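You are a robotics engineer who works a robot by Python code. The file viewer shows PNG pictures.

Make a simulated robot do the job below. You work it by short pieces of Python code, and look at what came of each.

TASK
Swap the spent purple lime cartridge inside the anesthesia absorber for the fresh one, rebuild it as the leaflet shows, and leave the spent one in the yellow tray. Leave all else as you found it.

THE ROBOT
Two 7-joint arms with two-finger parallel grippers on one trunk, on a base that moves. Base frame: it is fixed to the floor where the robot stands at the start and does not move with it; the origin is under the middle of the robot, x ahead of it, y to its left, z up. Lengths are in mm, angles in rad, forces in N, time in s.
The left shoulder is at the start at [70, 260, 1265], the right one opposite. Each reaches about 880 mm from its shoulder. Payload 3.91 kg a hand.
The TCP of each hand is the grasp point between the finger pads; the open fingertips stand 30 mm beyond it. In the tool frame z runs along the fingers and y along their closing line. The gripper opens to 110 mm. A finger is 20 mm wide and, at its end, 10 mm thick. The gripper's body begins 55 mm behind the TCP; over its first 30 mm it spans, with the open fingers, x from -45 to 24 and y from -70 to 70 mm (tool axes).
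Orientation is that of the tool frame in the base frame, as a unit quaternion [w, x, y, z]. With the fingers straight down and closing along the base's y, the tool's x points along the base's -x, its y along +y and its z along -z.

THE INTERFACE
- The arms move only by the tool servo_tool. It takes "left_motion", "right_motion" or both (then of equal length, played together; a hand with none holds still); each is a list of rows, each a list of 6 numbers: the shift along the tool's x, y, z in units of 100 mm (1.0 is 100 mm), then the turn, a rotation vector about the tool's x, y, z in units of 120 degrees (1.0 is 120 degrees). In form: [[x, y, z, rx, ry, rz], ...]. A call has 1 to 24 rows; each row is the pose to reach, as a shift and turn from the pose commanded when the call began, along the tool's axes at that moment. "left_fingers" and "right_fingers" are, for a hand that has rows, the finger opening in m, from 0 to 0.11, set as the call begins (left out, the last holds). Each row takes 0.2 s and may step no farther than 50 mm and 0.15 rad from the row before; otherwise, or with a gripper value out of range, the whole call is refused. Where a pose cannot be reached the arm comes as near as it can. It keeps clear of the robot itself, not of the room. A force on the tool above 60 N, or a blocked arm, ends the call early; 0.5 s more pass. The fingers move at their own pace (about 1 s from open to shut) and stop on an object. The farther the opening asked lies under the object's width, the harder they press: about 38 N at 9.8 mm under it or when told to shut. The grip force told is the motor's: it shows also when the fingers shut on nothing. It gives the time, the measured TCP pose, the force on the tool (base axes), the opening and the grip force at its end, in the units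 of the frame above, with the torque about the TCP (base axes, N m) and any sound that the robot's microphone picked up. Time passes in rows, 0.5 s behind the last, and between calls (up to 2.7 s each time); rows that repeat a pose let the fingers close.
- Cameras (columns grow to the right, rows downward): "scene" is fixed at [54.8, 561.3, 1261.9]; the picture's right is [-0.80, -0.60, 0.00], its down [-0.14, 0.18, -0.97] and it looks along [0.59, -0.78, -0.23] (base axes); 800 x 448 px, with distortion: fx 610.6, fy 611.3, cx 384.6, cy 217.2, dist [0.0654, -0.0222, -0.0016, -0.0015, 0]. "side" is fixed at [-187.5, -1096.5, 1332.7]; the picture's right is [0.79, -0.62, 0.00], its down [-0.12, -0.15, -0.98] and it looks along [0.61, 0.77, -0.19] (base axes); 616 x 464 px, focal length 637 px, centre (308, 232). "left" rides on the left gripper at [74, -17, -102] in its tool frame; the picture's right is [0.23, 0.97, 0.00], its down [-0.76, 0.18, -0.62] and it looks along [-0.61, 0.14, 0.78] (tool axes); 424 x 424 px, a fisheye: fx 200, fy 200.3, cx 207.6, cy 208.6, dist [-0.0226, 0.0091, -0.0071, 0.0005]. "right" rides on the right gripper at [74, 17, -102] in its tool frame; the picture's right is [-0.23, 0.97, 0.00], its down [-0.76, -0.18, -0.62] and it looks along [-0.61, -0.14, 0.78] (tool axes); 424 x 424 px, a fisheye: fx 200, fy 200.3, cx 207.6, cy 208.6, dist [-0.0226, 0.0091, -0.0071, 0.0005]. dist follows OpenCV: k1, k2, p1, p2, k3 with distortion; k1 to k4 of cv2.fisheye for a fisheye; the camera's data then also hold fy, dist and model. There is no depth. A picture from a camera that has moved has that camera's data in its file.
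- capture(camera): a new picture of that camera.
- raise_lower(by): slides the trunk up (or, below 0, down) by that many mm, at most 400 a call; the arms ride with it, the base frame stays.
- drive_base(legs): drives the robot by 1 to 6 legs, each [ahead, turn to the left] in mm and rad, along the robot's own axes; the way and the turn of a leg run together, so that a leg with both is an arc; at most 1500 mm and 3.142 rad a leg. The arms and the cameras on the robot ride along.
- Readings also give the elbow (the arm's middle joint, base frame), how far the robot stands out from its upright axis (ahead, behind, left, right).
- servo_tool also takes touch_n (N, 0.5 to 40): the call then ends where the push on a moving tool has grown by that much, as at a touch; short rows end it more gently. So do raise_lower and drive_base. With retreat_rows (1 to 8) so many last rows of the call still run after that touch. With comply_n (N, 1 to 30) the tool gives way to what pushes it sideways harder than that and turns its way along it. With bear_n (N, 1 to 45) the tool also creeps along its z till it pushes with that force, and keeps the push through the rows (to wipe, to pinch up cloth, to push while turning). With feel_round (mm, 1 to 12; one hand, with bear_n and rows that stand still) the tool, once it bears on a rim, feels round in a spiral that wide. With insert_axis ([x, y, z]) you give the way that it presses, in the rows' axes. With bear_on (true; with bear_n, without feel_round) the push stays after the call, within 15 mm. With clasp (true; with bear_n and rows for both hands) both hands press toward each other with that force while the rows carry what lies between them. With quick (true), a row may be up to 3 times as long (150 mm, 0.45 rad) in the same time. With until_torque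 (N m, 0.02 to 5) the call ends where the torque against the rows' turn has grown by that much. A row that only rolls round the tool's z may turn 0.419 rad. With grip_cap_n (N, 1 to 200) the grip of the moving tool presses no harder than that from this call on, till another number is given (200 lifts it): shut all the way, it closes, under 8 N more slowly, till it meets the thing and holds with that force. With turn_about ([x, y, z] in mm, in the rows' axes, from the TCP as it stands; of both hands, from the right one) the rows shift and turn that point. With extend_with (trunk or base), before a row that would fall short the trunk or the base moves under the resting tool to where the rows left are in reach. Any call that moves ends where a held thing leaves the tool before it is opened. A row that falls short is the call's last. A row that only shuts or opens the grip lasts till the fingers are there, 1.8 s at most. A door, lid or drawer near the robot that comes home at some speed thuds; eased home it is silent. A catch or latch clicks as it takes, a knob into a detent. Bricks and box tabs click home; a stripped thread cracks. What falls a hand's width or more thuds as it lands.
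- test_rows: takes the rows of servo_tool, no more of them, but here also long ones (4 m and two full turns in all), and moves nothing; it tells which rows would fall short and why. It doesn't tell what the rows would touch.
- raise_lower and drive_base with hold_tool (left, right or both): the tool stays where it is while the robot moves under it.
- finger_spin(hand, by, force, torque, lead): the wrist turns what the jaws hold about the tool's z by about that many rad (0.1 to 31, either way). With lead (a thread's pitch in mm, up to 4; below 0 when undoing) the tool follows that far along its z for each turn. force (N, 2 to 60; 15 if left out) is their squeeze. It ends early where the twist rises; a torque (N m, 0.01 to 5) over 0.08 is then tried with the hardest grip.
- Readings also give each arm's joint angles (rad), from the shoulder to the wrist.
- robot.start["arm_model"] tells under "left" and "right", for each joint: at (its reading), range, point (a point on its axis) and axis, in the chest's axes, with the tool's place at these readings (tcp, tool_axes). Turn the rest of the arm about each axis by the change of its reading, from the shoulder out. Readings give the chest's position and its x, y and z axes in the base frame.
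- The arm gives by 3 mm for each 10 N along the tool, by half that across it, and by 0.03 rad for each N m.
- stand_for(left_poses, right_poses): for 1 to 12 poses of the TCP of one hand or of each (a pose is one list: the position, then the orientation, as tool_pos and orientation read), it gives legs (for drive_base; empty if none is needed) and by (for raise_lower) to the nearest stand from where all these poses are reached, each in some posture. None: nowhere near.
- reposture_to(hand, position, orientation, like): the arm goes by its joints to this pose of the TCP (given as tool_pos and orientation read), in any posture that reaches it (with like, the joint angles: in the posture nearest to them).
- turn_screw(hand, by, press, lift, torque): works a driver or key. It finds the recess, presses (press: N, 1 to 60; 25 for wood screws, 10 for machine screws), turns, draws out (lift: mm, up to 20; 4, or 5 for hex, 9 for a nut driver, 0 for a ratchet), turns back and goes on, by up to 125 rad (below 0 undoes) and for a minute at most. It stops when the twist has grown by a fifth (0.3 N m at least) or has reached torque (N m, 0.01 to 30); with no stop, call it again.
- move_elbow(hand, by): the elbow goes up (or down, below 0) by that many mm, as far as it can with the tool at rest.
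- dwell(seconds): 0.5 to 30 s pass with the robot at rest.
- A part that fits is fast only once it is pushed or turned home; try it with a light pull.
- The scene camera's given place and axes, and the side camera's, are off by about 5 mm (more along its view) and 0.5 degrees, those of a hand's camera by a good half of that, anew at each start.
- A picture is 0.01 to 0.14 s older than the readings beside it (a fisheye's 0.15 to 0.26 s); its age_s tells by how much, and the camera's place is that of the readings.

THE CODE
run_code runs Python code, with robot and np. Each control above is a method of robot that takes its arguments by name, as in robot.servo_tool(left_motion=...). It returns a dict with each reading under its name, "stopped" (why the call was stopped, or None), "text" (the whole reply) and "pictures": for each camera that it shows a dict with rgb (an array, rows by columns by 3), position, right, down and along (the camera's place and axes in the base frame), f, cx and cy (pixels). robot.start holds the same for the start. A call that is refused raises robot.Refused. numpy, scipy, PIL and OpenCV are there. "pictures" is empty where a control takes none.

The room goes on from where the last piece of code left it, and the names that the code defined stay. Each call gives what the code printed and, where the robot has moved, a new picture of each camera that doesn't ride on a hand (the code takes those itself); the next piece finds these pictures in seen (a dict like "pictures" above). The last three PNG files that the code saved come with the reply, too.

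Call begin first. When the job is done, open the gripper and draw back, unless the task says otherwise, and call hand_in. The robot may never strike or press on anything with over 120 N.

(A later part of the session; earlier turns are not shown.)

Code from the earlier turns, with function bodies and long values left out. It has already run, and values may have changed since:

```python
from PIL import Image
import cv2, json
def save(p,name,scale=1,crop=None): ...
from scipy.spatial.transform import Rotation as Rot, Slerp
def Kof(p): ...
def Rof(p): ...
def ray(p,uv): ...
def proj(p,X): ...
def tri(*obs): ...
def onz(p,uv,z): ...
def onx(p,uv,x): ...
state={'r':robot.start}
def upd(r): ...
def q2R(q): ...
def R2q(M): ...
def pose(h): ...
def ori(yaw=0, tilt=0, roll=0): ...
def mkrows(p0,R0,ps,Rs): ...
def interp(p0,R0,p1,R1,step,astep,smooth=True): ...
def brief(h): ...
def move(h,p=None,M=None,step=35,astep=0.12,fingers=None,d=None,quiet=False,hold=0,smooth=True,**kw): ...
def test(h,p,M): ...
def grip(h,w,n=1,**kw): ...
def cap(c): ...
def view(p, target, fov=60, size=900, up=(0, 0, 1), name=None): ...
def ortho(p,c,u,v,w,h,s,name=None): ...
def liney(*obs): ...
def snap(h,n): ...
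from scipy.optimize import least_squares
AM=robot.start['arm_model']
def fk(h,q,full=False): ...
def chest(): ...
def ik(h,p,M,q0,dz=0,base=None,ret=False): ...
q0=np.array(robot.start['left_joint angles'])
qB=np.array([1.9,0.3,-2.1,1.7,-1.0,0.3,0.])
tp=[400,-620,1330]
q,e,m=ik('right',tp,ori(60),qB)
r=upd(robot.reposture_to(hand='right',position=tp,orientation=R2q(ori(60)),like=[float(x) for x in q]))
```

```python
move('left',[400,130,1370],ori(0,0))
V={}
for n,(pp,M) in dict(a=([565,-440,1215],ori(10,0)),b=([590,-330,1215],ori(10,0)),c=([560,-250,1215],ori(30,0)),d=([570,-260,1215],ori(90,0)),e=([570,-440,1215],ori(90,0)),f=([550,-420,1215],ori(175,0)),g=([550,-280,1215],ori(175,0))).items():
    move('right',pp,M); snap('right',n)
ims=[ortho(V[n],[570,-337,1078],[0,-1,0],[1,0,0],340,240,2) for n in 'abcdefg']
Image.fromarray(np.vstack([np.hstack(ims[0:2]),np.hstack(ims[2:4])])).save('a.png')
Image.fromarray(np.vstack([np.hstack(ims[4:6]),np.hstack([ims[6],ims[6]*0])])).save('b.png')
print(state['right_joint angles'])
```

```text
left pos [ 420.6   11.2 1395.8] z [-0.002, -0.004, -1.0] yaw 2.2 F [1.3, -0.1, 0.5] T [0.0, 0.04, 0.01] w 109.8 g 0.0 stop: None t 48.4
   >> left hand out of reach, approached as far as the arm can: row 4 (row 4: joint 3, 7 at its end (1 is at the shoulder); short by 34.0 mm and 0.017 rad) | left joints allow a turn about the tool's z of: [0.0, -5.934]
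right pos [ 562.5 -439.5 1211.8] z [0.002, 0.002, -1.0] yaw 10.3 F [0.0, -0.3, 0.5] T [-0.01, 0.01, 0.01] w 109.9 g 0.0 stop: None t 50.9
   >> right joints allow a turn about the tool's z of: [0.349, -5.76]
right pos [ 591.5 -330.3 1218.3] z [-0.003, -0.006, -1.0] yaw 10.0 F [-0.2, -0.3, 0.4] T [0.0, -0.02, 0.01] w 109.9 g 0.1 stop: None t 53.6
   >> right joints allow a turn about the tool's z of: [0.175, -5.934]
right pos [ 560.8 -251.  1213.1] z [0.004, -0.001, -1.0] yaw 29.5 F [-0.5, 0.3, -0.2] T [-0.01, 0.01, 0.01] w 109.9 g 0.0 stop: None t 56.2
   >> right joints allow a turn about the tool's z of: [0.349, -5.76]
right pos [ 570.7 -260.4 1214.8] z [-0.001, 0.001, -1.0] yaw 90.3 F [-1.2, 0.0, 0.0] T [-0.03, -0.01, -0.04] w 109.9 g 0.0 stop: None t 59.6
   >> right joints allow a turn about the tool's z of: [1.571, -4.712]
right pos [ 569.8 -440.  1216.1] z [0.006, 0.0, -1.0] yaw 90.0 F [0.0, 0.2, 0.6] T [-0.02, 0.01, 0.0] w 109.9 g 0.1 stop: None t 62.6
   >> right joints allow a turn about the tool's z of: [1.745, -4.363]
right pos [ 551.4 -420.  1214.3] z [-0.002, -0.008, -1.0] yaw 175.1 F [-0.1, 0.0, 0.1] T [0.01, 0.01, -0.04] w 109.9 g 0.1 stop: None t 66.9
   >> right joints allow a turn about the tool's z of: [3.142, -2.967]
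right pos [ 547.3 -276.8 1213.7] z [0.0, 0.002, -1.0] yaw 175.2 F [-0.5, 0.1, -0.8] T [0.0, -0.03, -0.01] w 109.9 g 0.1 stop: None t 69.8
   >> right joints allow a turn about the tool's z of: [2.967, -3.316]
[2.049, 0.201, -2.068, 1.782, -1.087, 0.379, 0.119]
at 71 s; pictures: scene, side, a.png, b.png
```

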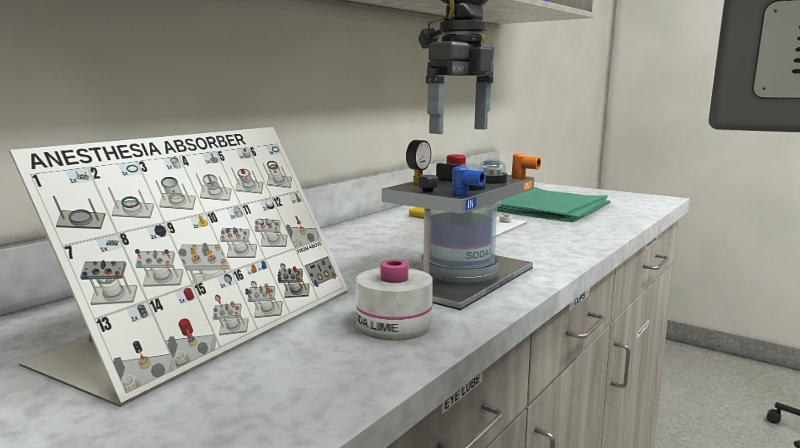

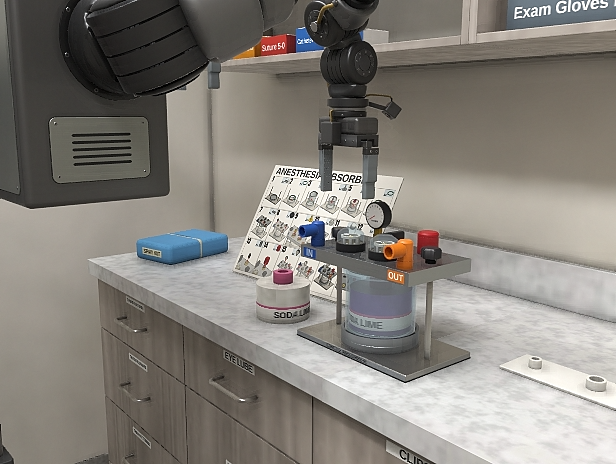

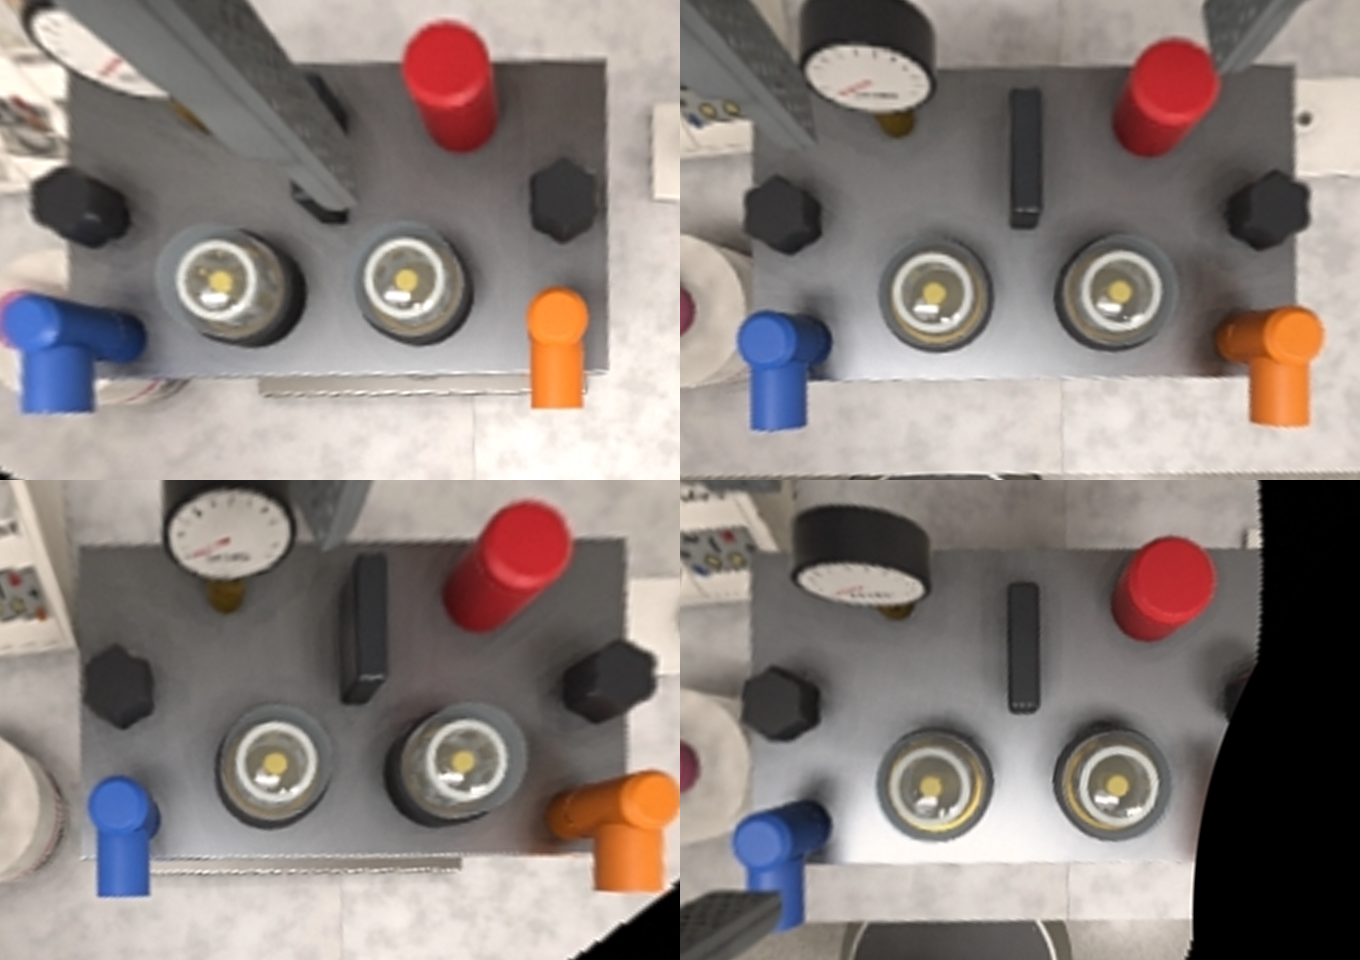

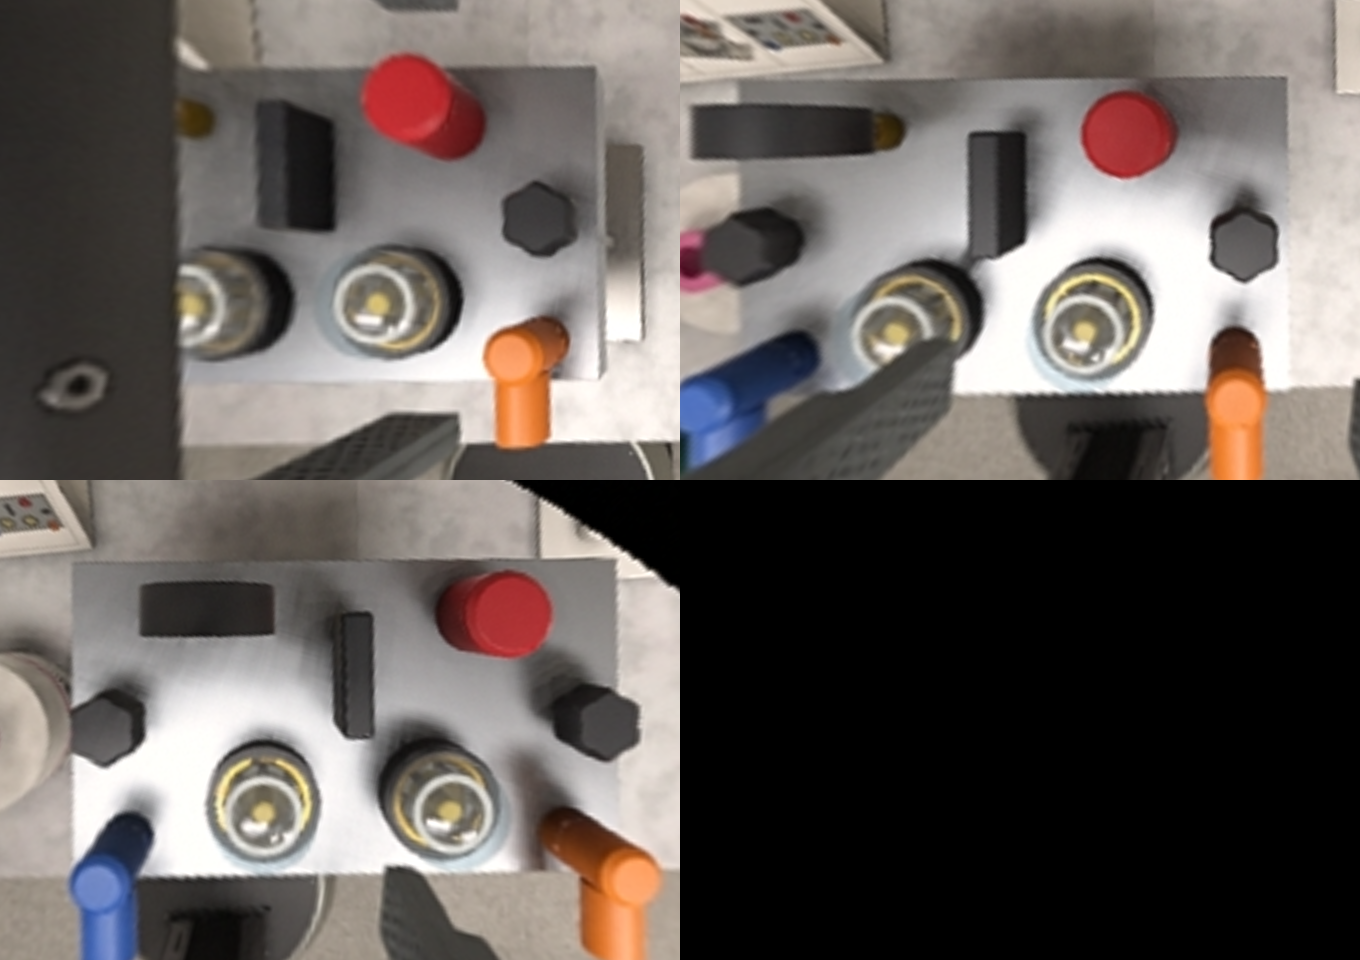

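```python
def o2w(uv,c=(570,-337,1078),w=340,h=240,s=2): return np.array([c[0]+h/2-uv[1]/s,c[1]-(uv[0]/s-w/2),c[2]])
raw=dict(
a=((0,0),dict(sL=(220,280),sR=(406,279),red=(446,62),org=(558,316),blu=(32,320),BR=(607,60),FR=(608,371),BL=(69,63),nR=(565,197),nL=(66,203))),
b=((680,0),dict(sL=(933,293),sR=(1120,291),red=(1175,81),org=(1293,336),blu=(768,340),BR=(1294,65),FL=(755,379),nR=(1276,206),nL=(776,211),hB=(1025,88),hF=(1025,212))),
c=((0,480),dict(sL=(275,763),sR=(463,762),red=(528,543),org=(654,801),blu=(119,805),BL=(80,540),BR=(625,539),FL=(81,858),nL=(117,684),nR=(623,678),hB=(372,554),hF=(372,678))),
d=((680,480),dict(sL=(931,787),sR=(1117,785),red=(1171,579),blu=(762,841),BL=(752,549),hB=(1023,583),hF=(1024,708),nL=(774,704))),
e=((0,0),dict(sL=(190,302),sR=(378,301),red=(404,96),org=(513,356),BR=(596,67),FR=(598,379),nR=(535,219),hB=(270,100),hF=(271,226))),
f=((680,0),dict(sL=(896,331),sR=(1084,330),red=(1126,135),org=(1236,398),BR=(1287,77),FR=(1290,386),nR=(1244,246),nL=(736,250),hB=(982,131),hF=(983,257))),
g=((0,480),dict(sL=(263,811),sR=(451,810),red=(509,615),org=(631,880),blu=(99,883),BL=(74,561),BR=(616,559),FL=(76,873),nL=(104,730),nR=(608,724),hB=(360,612),hF=(361,738))))
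OBS=[(n,k,proj(V[n],o2w((uv[0]-off[0],uv[1]-off[1])))[0]) for n,(off,d) in raw.items() for k,uv in d.items()]
def corr(p,x):
    q=dict(p); Rc=Rof(p); q['position']=np.array(p['position'])+Rc@x[:3]; R2=Rc@Rot.from_rotvec(x[3:6]).as_matrix()
    q['right'],q['down'],q['along']=R2.T; return q
def BA(V,OBS,x0=np.zeros(6),prior=(3,0.006),pv=(0.5,0.002),fixed={}):
    ks=sorted({k for _,k,_ in OBS}); ns=sorted({n for n,_,_ in OBS})
    P0=np.array([tri(*[(V[n],uv) for n,kk,uv in OBS if kk==k])[0] if k not in fixed else fixed[k] for k in ks])
    def f(z):
        x=z[:6]; P=z[6:6+3*len(ks)].reshape(-1,3); D=z[6+3*len(ks):].reshape(-1,6); res=[]
        for j,n in enumerate(ns):
            q=corr(V[n],x+D[j]); o=[(ks.index(k),uv) for nn,k,uv in OBS if nn==n]
            res.append(((proj(q,P[[i for i,_ in o]])-np.array([uv for _,uv in o]))/0.4).ravel())
        res.append((x-x0)/np.repeat(prior,3)); res.append((D/np.repeat(pv,3)).ravel())
        for k in fixed:
            if k in ks: res.append((P[ks.index(k)]-fixed[k])/0.3)
        return np.concatenate(res)
    s=least_squares(f,np.r_[x0,P0.ravel(),np.zeros(6*len(ns))],loss='soft_l1',x_scale='jac')
    cov=np.linalg.inv(s.jac.T@s.jac); sdv=np.sqrt(np.diag(cov))
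    print('rms px',np.sqrt(np.mean(s.fun[:2*len(OBS)]**2))*0.4,'cam',np.round(s.x[:6],4).tolist(),'sd',np.round(sdv[:6],4).tolist())
    P=s.x[6:6+3*len(ks)].reshape(-1,3)
    for i,k in enumerate(ks): print(k,P[i],sdv[6+3*i:9+3*i])
    return s.x[:6],dict(zip(ks,P))
xR,PT=BA(V,OBS)
```

```text
rms px 0.28106645326199653 cam [-2.2208, -0.3803, -0.504, 0.0013, 0.0097, 0.0004] sd [0.6051, 1.9779, 2.4185, 0.0027, 0.0029, 0.0028]
BL [ 649.14 -209.87 1090.47] [1.1  1.02 3.66]
BR [ 651.59 -468.08 1088.45] [0.7  0.73 3.29]
FL [ 499.71 -209.74 1086.83] [0.77 0.96 3.58]
FR [ 502.92 -469.77 1088.1 ] [0.68 0.71 3.58]
blu [ 518.51 -236.25 1129.86] [0.6  0.72 3.29]
hB [ 624.61 -338.44 1118.12] [0.5  0.5  3.23]
hF [ 572.57 -338.95 1118.4 ] [0.4  0.45 3.23]
nL [ 573.77 -231.34 1111.9 ] [0.62 0.73 3.32]
nR [ 576.41 -447.16 1111.88] [0.51 0.6  3.24]
org [ 520.8  -443.91 1129.94] [0.51 0.56 3.19]
red [ 624.07 -398.29 1124.63] [0.49 0.54 3.2 ]
sL [ 539.37 -299.36 1112.56] [0.46 0.46 3.24]
sR [ 540.27 -379.47 1112.52] [0.4  0.45 3.21]
at 71 s; pictures: none, as the robot has not moved
```

```python
def cc(p): return corr(p,xR) if p.get('hand','right')=='right' else corr(p,xL)
xL=np.zeros(6)
def grid(im,s,w,h,step=10,name=None,c=(0,0)):
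    im=im.copy()
    for a in np.arange(-(w/2//step)*step,w/2+.01,step):
        x=int(round((a+w/2)*s)); cv2.line(im,(x,0),(x,8 if a%(5*step) else 20),(255,0,0),1); cv2.line(im,(x,im.shape[0]),(x,im.shape[0]-(8 if a%(5*step) else 20)),(255,0,0),1)
    for b in np.arange(-(h/2//step)*step,h/2+.01,step):
        y=int(round((h/2-b)*s)); cv2.line(im,(0,y),(8 if b%(5*step) else 20,y),(255,0,0),1)
    if name: Image.fromarray(im).save(name)
    return im
# gauge face, vertical plane
ims=[ortho(cc(V[n]),[616,-279,1140],[0,-1,0],[0,0,1],100,110,5) for n in 'bc']
Image.fromarray(np.hstack(ims)).save('a.png')
move('right',[400,-620,1200],ori(125,0))
s2=cap('side'); p,M=pose('right')
ortho(s2,p+[0,0,50],M[:,1],[0,0,1],220,220,4.5,'b.png');
ortho(cc(V['g']),[625,-279,1146],[0,-1,0],[1,0,0],100,60,8,'c.png');
```

```text
right pos [ 402.  -624.  1204.1] z [0.002, 0.004, -1.0] yaw 125.2 F [0.0, 0.1, -0.8] T [0.01, 0.0, -0.02] w 109.9 g 0.1 stop: None t 74.0
   >> right joints allow a turn about the tool's z of: [2.443, -3.316]
at 74 s; pictures: scene, side, a.png, b.png, c.png
```

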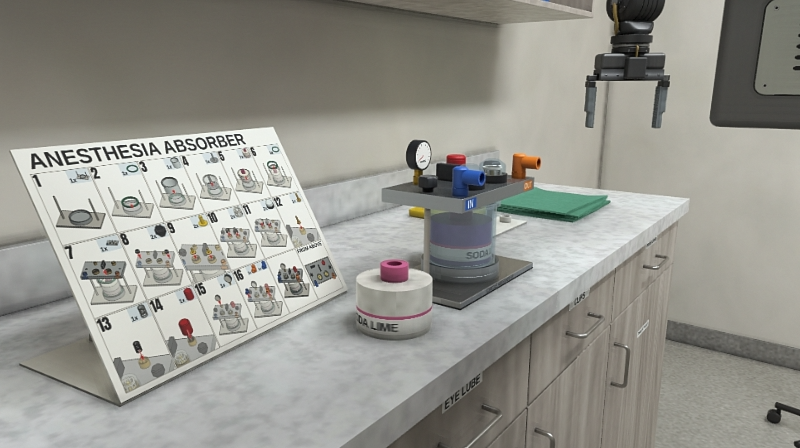

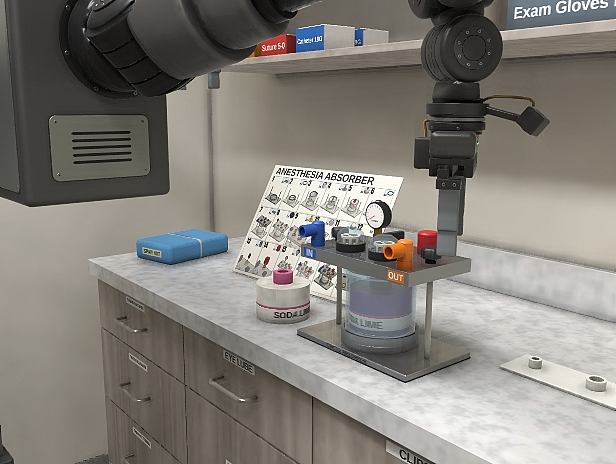

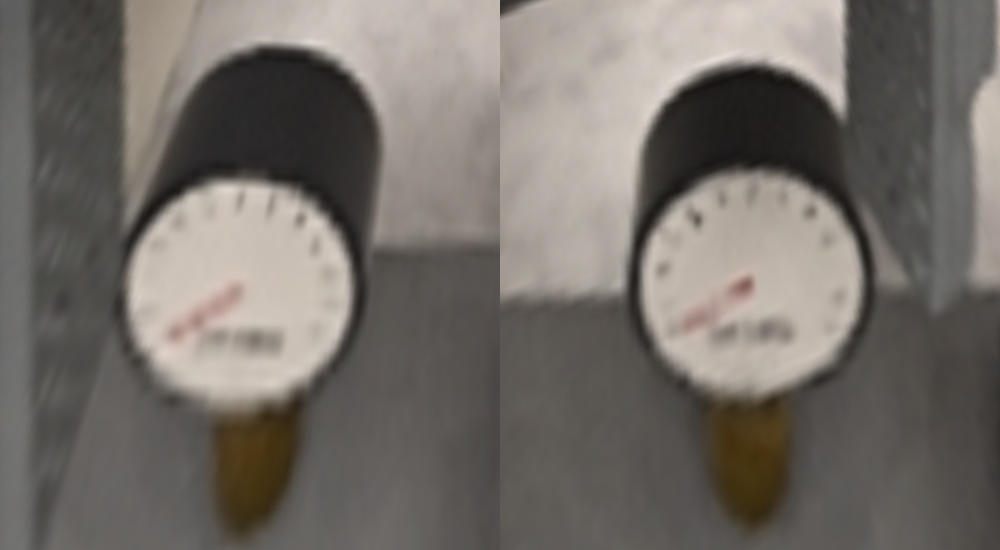

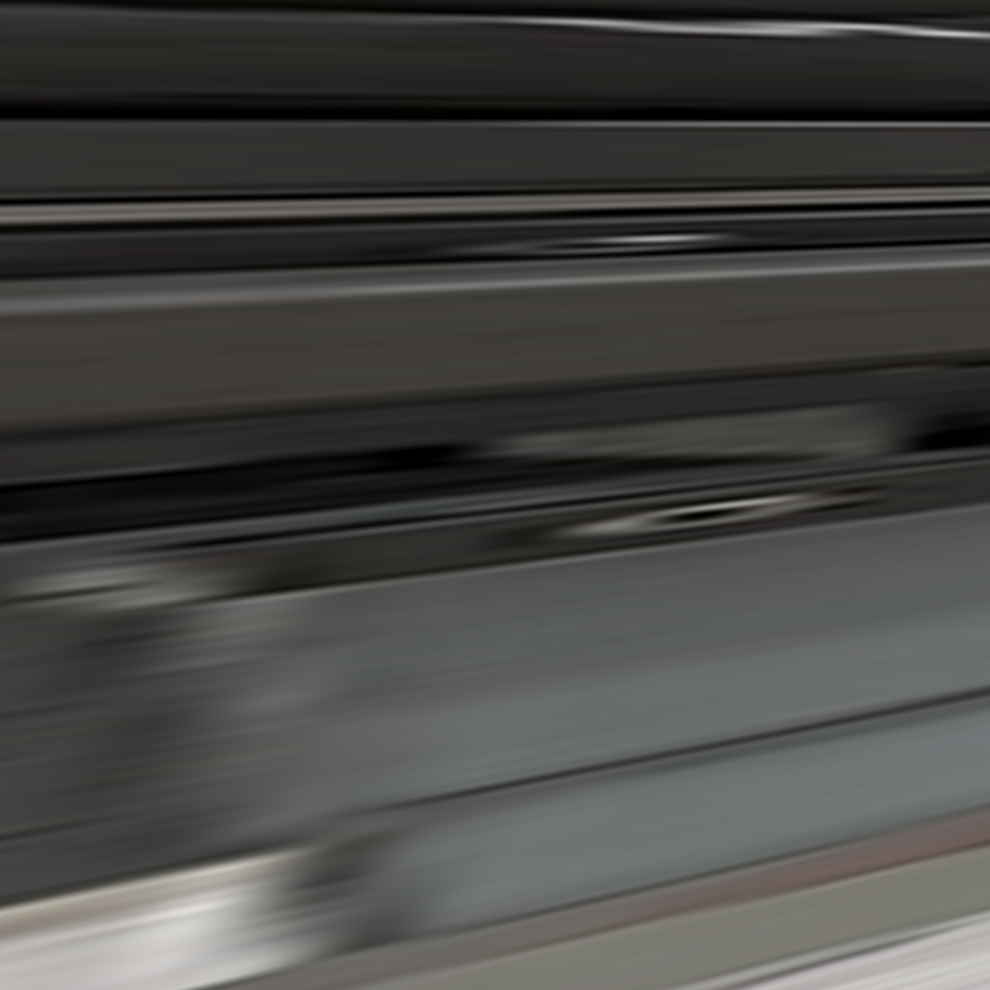

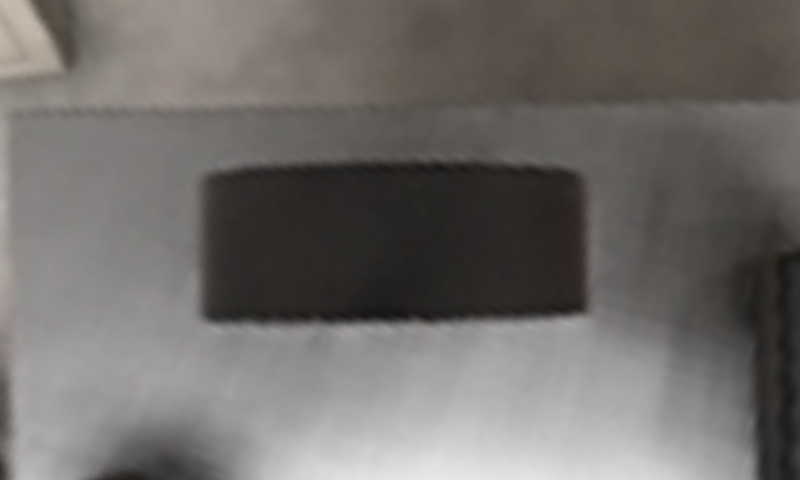

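```python
move('right',[330,-640,1230],ori(41,0),fingers=0.04)
s2=cap('side'); p,M=pose('right')
grid(ortho(s2,p+[0,0,50],-M[:,1],[0,0,1],200,200,5),5,200,200,name='b.png');
pf=snap('right','f40'); save(pf,'a.png',4,(110,100,330,280))
print(proj(cc(pf),[p+M@np.array([sx*10,sy*20,30]) for sx in(1,-1) for sy in (1,-1)])*4-[440,400])
```

```text
right pos [ 358.6 -632.2 1217. ] z [-0.002, -0.004, -1.0] yaw 73.2 F [0.1, 0.4, 0.3] T [0.0, -0.01, -0.03] w 39.7 g 0.0 stop: None t 76.3
   >> right hand out of reach, approached as far as the arm can: row 10 (row 10: joint 3, 4, 5 at its end (1 is at the shoulder); short by 7.0 mm and 0.105 rad) | right joints allow a turn about the tool's z of: [1.571, -4.363]
[[492.23 242.26]
 [283.04 285.49]
 [507.91 332.48]
 [311.74 370.56]]
at 77 s; pictures: scene, side, b.png, a.png
```

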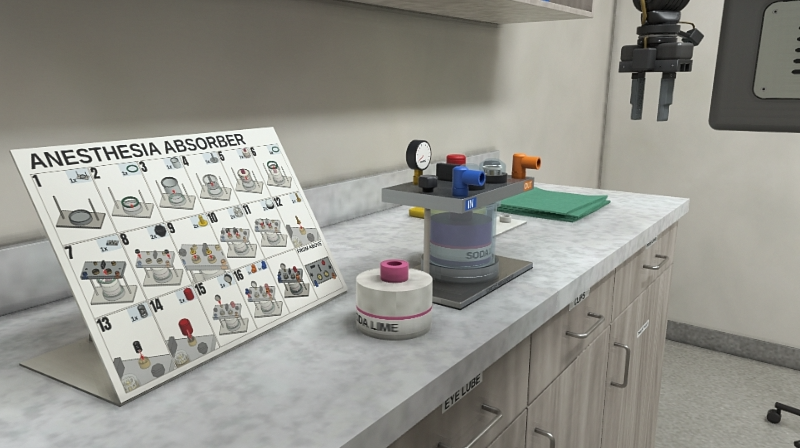

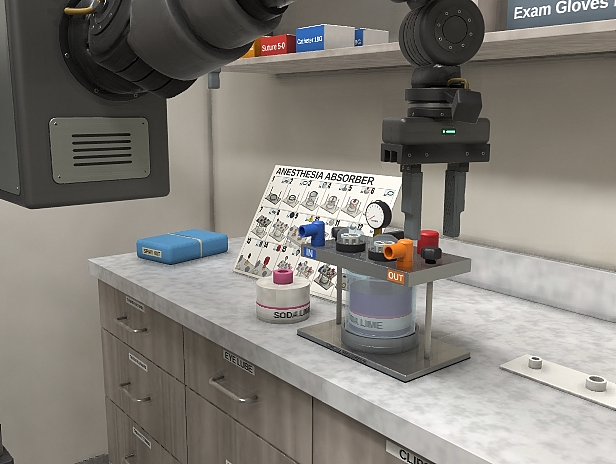

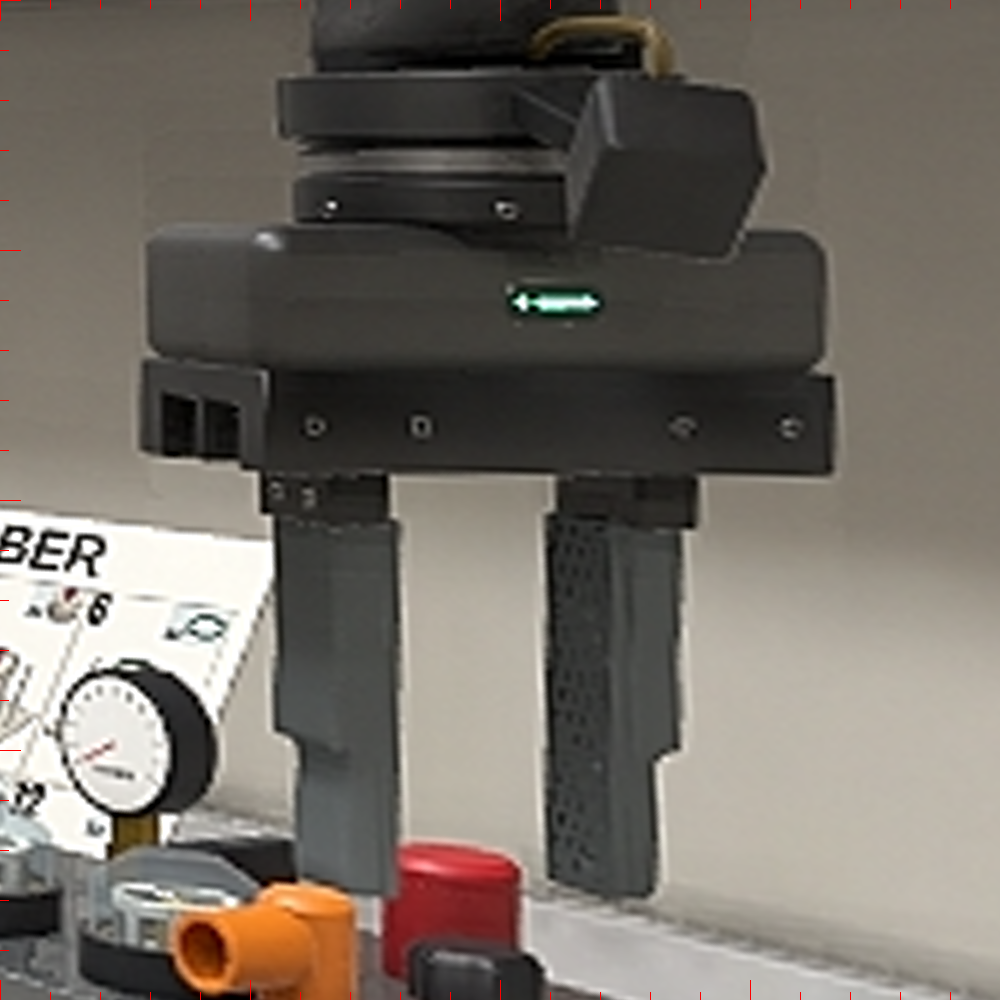

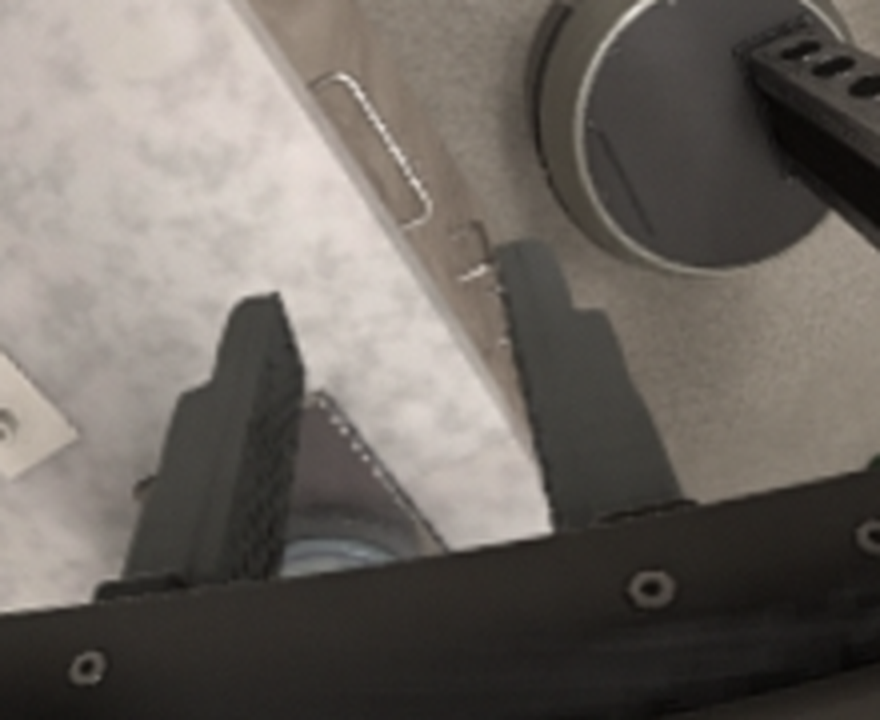

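```python
move('right',[520,-600,1150],ori(90,0),fingers=0.0)
move('right',[520,-600,975],ori(90,0))
move('right',[520,-600,935],ori(90,0),step=2,smooth=False,touch_n=2.5)
upd(robot.dwell(seconds=1)); brief('right')
move('right',[520,-600,1180],ori(90,0))
move('right',[610,-450,1170],ori(90,0))
move('right',[622,-450,1135],ori(90,0))
move('right',[622,-450,1105],ori(90,0),step=1.5,smooth=False,touch_n=2.5)
upd(robot.dwell(seconds=1)); brief('right')
move('right',[622,-450,1170],ori(90,0))
```

```text
right pos [ 519.  -597.8 1152.2] z [-0.003, 0.003, -1.0] yaw 90.2 F [0.3, -0.2, 0.2] T [-0.02, 0.02, 0.02] w 0.0 g 29.5 stop: None t 79.3
   >> right joints allow a turn about the tool's z of: [2.094, -3.84]
right pos [ 521.3 -603.1  973. ] z [0.001, -0.004, -1.0] yaw 90.2 F [-0.5, 0.4, -0.6] T [-0.01, 0.0, 0.03] w 0.0 g 29.9 stop: None t 81.4
   >> right joints allow a turn about the tool's z of: [2.269, -3.84]
right pos [ 521.4 -600.4  949. ] z [-0.0, -0.003, -1.0] yaw 89.7 F [0.3, -0.2, 0.8] T [-0.05, 0.0, 0.02] w 0.0 g 29.4 stop: stopped in row 15 (right hand): the force on the tool changed by as much as was asked; the commanded pose now lies on the row's line, as far along as the tool got t 84.8
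   >> right joints allow a turn about the tool's z of: [2.269, -3.84] | stopped in row 15 (right hand): the force on the tool changed by as much as was asked; the commanded pose now lies on the row's line, as far along as the tool got
right pos [ 521.5 -599.3  950.2] z [-0.0, -0.003, -1.0] yaw 89.7 F [0.0, 0.5, 0.6] T [0.06, 0.03, 0.03] w 0.0 g 29.3 stop: None t 85.8
right pos [ 517.3 -602.1 1183.2] z [-0.0, 0.003, -1.0] yaw 90.1 F [0.1, -0.1, -0.8] T [0.01, 0.01, -0.01] w 0.0 g 29.4 stop: None t 88.1
   >> right joints allow a turn about the tool's z of: [2.094, -3.84]
right pos [ 612.5 -449.4 1165.7] z [-0.0, 0.003, -1.0] yaw 90.1 F [0.6, 0.8, 0.6] T [0.01, 0.02, 0.0] w 0.0 g 29.3 stop: None t 90.3
   >> right joints allow a turn about the tool's z of: [1.92, -4.189]
right pos [ 620.4 -449.6 1133.3] z [0.003, -0.006, -1.0] yaw 90.0 F [-0.6, -0.4, 0.0] T [0.0, -0.02, -0.04] w 0.0 g 29.8 stop: None t 91.1
   >> right joints allow a turn about the tool's z of: [1.92, -4.189]
right pos [ 621.4 -450.4 1120.9] z [0.003, -0.003, -1.0] yaw 90.2 F [-0.2, -0.2, 1.1] T [-0.02, 0.03, 0.02] w 0.0 g 29.5 stop: stopped in row 12 (right hand): the force on the tool changed by as much as was asked; the commanded pose now lies on the row's line, as far along as the tool got t 93.9
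   >> right joints allow a turn about the tool's z of: [1.92, -4.189] | stopped in row 12 (right hand): the force on the tool changed by as much as was asked; the commanded pose now lies on the row's line, as far along as the tool got
right pos [ 621.4 -450.5 1120.9] z [0.004, -0.004, -1.0] yaw 90.0 F [-0.9, -0.4, 0.4] T [0.0, -0.02, -0.01] w 0.0 g 29.7 stop: None t 94.9
right pos [ 623.8 -448.9 1171.4] z [-0.001, 0.004, -1.0] yaw 90.2 F [0.3, 0.4, -0.6] T [0.0, 0.02, 0.02] w 0.0 g 29.2 stop: None t 95.9
   >> right joints allow a turn about the tool's z of: [1.92, -4.189]
at 96 s; pictures: scene, side
```

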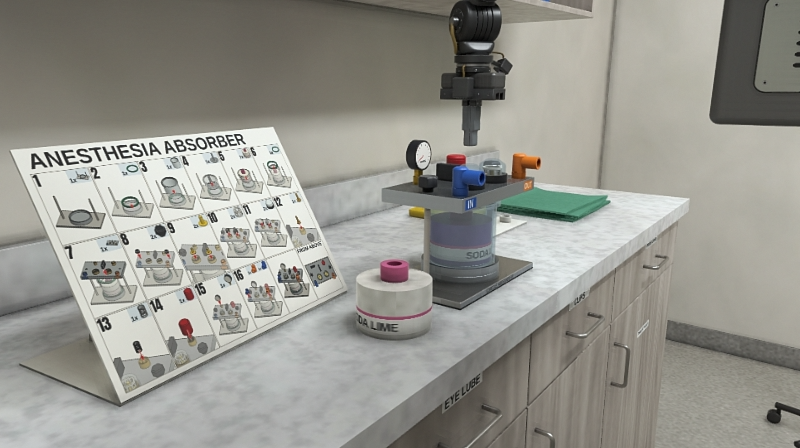

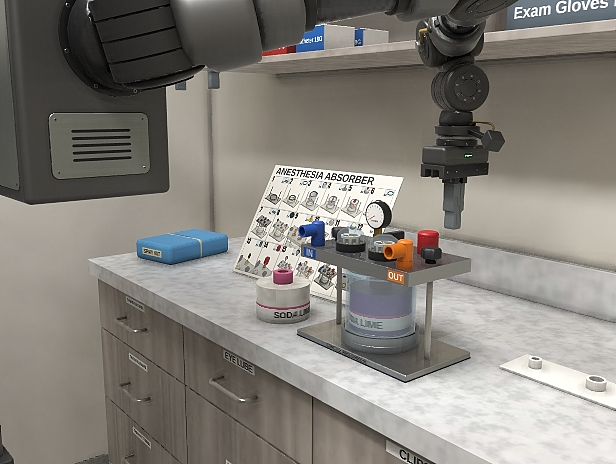

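```python
def BA(V,OBS,x0=np.zeros(6),prior=(3,0.006),pv=(0.5,0.002),zfix={},fixed={}):
    ks=sorted({k for _,k,_ in OBS}); ns=sorted({n for n,_,_ in OBS})
    P0=np.array([tri(*[(V[n],uv) for n,kk,uv in OBS if kk==k])[0] if k not in fixed else fixed[k] for k in ks])
    def f(z):
        x=z[:6]; P=z[6:6+3*len(ks)].reshape(-1,3); D=z[6+3*len(ks):].reshape(-1,6); res=[]
        for j,n in enumerate(ns):
            q=corr(V[n],x+D[j]); o=[(ks.index(k),uv) for nn,k,uv in OBS if nn==n]
            res.append(((proj(q,P[[i for i,_ in o]])-np.array([uv for _,uv in o]))/0.4).ravel())
        res.append((x-x0)/np.repeat(prior,3)); res.append((D/np.repeat(pv,3)).ravel())
        for k in zfix: res.append([(P[ks.index(k),2]-zfix[k])/0.7])
        for k in fixed:
            if k in ks: res.append((P[ks.index(k)]-fixed[k])/0.3)
        return np.concatenate(res)
    s=least_squares(f,np.r_[x0,P0.ravel(),np.zeros(6*len(ns))],loss='soft_l1',x_scale='jac')
    cov=np.linalg.inv(s.jac.T@s.jac); sdv=np.sqrt(np.diag(cov))
    print('rms px',np.sqrt(np.mean(s.fun[:2*len(OBS)]**2))*0.4,'cam',np.round(s.x[:6],4).tolist(),'sd',np.round(sdv[:6],4).tolist())
    P=s.x[6:6+3*len(ks)].reshape(-1,3)
    for i,k in enumerate(ks): print(k,P[i],sdv[6+3*i:9+3*i])
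    return s.x[:6],dict(zip(ks,P))
xR,PT=BA(V,OBS,zfix=dict(BL=1091,BR=1091,FL=1091,FR=1091))
def brief(h):
    r=state['r']; p,M=pose(h)
    print(h,'pos',p,'z',np.round(M[:,2],3).tolist(),'yaw %.1f'%np.degrees(np.arctan2(-M[0,1],M[1,1])),'F',state[h+'_force'],'T',state[h+'_ft_torque'],'w',state[h+'_gripper_width'],'g',state[h+'_grasp_force'],'stop:',(r.get('stopped') or '')[:95],'t',state['t'])
    known=('t:','left_','right_','trunk travel','robot x','stands out','chest ','left joints allow','right joints allow','stopped in')
    ex=[l for l in r['text'].split('\n') if l.strip() and not l.startswith(known)]
    if ex: print('   >>',' | '.join(ex))
def settle(t=0.6): return upd(robot.dwell(seconds=t))
def goto(h,p,M,tol=0.7,n=2,**kw):
    p=np.array(p,float)
    r=move(h,p,M,quiet=True,**kw)
    if r['stopped'] or 'out of reach' in r['text']:
        brief(h); raise RuntimeError('goto failed')
    settle()
    for i in range(n):
        p0,R0=pose(h); a=np.linalg.norm(Rot.from_matrix(R0.T@M).as_rotvec())
        if np.linalg.norm(p0-p)<tol and a<0.005: break
        move(h,p,M,quiet=True); settle()
    brief(h)
ims=[ortho(cc(V[n]),PT[k],[0,-1,0],[1,0,0],60,60,8) for n,k in (('f','nR'),('e','nR'),('c','nL'),('g','nL'))]
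for im in ims: cv2.drawMarker(im,(240,240),(255,0,0),cv2.MARKER_CROSS,20); cv2.circle(im,(240,240),120,(0,255,0),1)
Image.fromarray(np.vstack([np.hstack(ims[:2]),np.hstack(ims[2:])])).save('a.png')
```

```text
rms px 0.2928392764310102 cam [-2.0765, 1.1375, -2.2793, 0.0015, 0.0092, 0.0002] sd [0.5803, 0.8483, 1.048, 0.0026, 0.0027, 0.0028]
BL [ 649.74 -209.38 1091.39] [0.92 0.87 0.77]
BR [ 651.5  -468.03 1090.95] [0.68 0.72 0.61]
FL [ 499.9  -210.3  1090.63] [0.75 0.83 0.76]
FR [ 502.94 -469.71 1090.93] [0.67 0.69 0.66]
blu [ 518.52 -236.28 1132.23] [0.59 0.7  1.13]
hB [ 624.55 -338.45 1120.56] [0.49 0.49 0.88]
hF [ 572.54 -338.96 1120.84] [0.4  0.45 0.9 ]
nL [ 573.72 -231.4  1114.32] [0.61 0.71 1.09]
nR [ 576.36 -447.12 1114.36] [0.51 0.59 0.94]
org [ 520.8  -443.87 1132.41] [0.5  0.56 0.9 ]
red [ 624.   -398.28 1127.08] [0.48 0.54 0.84]
sL [ 539.35 -299.39 1114.98] [0.45 0.45 0.86]
sR [ 540.25 -379.47 1114.97] [0.4  0.44 0.84]
at 96 s; pictures: a.png
```

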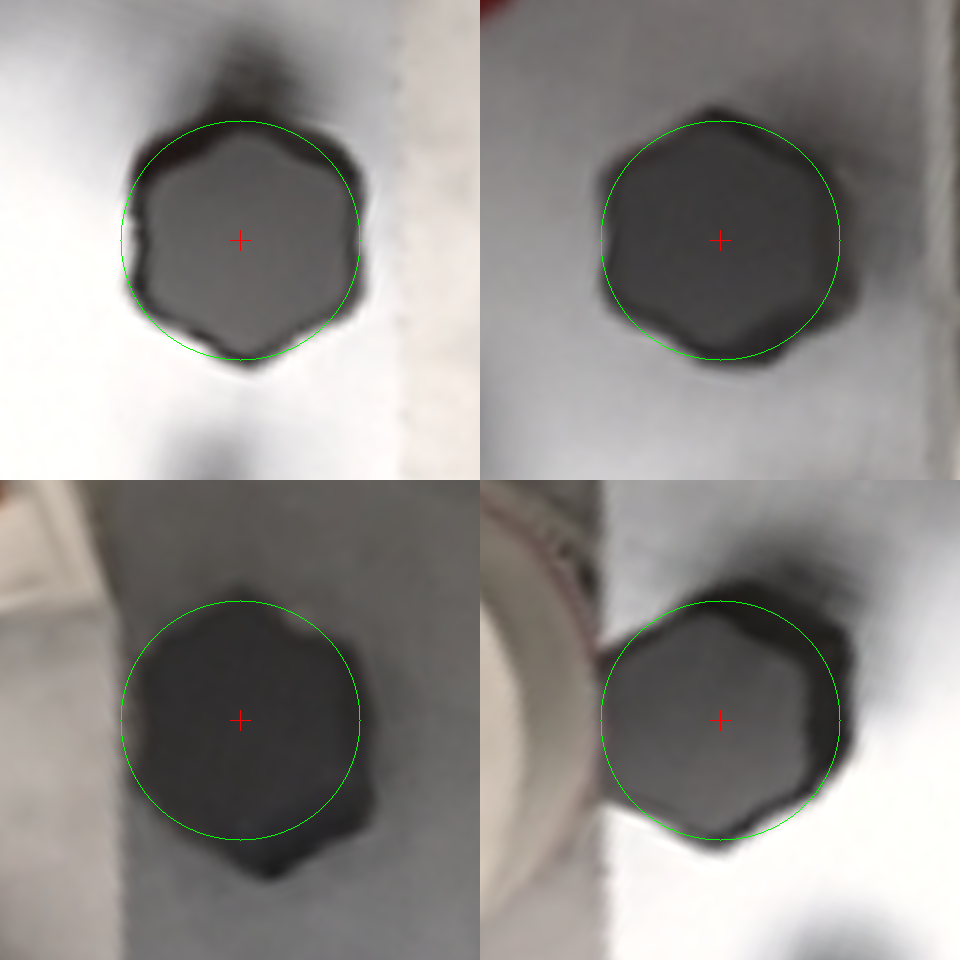

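```python
nR=PT['nR'].copy(); nL=PT['nL'].copy()
goto('right',[nR[0],nR[1],1172],ori(60.7),fingers=0.044)
goto('right',[nR[0],nR[1],1150],ori(60.7))
move('right',[nR[0],nR[1],1127],ori(60.7),step=4,touch_n=5); settle(); brief('right')
p=snap('right','n1'); save(p,'a.png',4,(110,80,330,280))
grip('right',0.0,n=6,grip_cap_n=20); settle(); brief('right')
```

```text
right pos [ 575.6 -448.6 1171.8] z [0.004, -0.002, -1.0] yaw 60.8 F [0.0, -0.9, -0.6] T [-0.03, -0.01, 0.01] w 44.2 g 0.0 stop:  t 101.4
right pos [ 576.8 -447.6 1150. ] z [-0.003, 0.005, -1.0] yaw 61.1 F [0.9, -0.3, 0.2] T [0.01, 0.0, 0.0] w 44.2 g 0.0 stop:  t 105.0
right pos [ 576.8 -448.3 1129.2] z [0.005, -0.001, -1.0] yaw 60.4 F [0.1, 0.4, -1.0] T [0.04, 0.04, 0.0] w 44.2 g 0.1 stop:  t 107.1
right pos [ 577.  -448.6 1129. ] z [0.005, -0.001, -1.0] yaw 60.4 F [-0.8, 0.6, 1.0] T [-0.02, 0.02, -0.02] w 44.2 g 0.0 stop:  t 107.7
right pos [ 576.  -448.9 1127.4] z [0.003, -0.001, -1.0] yaw 60.4 F [-2.3, 2.0, 0.6] T [0.0, -0.07, -0.06] w 31.3 g 18.3 stop:  t 110.7
right pos [ 576.  -448.9 1127.4] z [0.003, -0.001, -1.0] yaw 60.4 F [-2.9, 2.0, -0.2] T [-0.02, -0.03, 0.0] w 31.3 g 18.7 stop:  t 111.3
at 111 s; pictures: scene, side, a.png
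```

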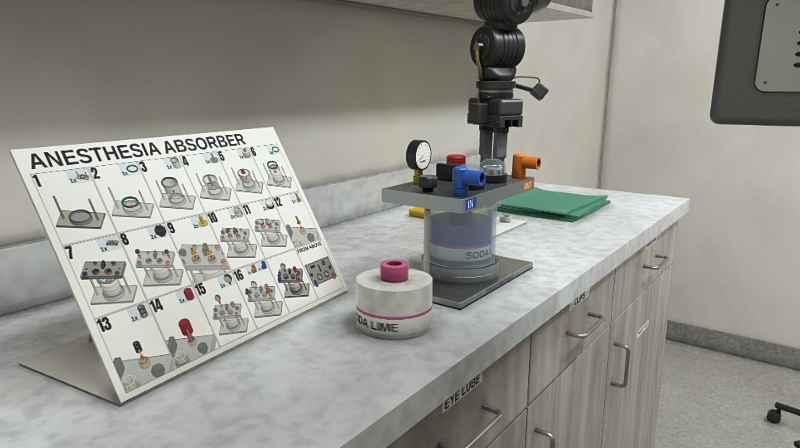

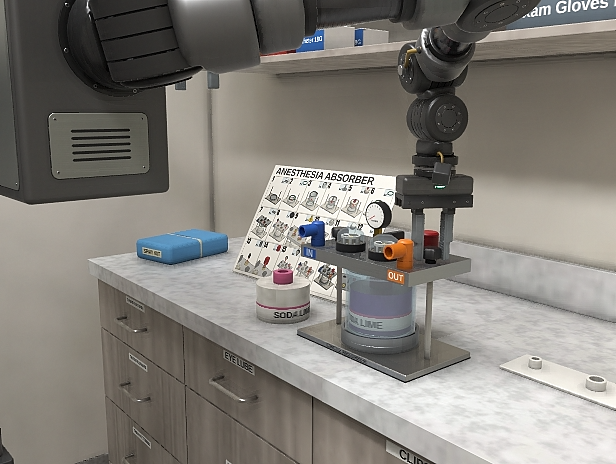

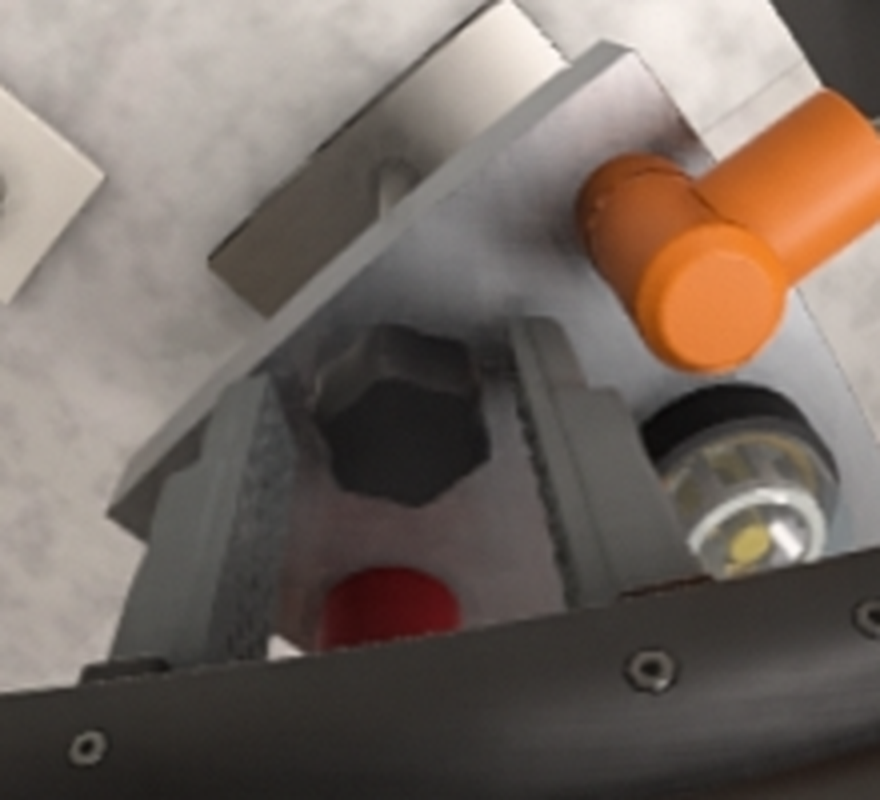

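```python
def rollz(h,ang,dz=0,step=0.1,**kw):
    n=int(np.ceil(abs(ang)/step)); rows=[[0,0,dz/100*(i+1)/n,0,0,ang*(i+1)/n/(2*np.pi/3)] for i in range(n)]
    r=upd(robot.servo_tool(**{h+'_motion':rows},**kw)); brief(h); return r
for i in range(4):
    r=rollz('right',-0.25,step=0.05,until_torque=0.8,grip_cap_n=30)
    if r['stopped']: break
settle(); brief('right')
p=snap('right','n2'); save(p,'a.png',4,(110,80,330,280))
```

```text
right pos [ 576.1 -449.  1127.4] z [0.002, 0.004, -1.0] yaw 74.5 F [-3.3, 1.3, 1.3] T [-0.02, 0.04, -0.11] w 31.2 g 29.9 stop:  t 112.7
right pos [ 576.2 -449.  1127.5] z [0.004, 0.001, -1.0] yaw 89.0 F [-0.4, 0.9, -2.4] T [-0.02, -0.1, -0.06] w 31.2 g 29.6 stop:  t 114.6
right pos [ 576.4 -449.  1127.5] z [0.002, 0.003, -1.0] yaw 103.1 F [-2.5, 1.3, -0.2] T [0.01, -0.03, -0.09] w 31.2 g 29.6 stop:  t 115.9
right pos [ 576.4 -449.  1127.5] z [0.002, 0.003, -1.0] yaw 117.8 F [-0.3, 1.6, -1.0] T [0.01, 0.06, -0.07] w 31.2 g 29.6 stop:  t 117.3
right pos [ 576.5 -449.  1127.5] z [0.002, 0.003, -1.0] yaw 117.8 F [0.8, 1.5, -0.1] T [0.05, -0.07, -0.02] w 31.2 g 29.7 stop:  t 117.9
at 119 s; pictures: scene, side, a.png
```

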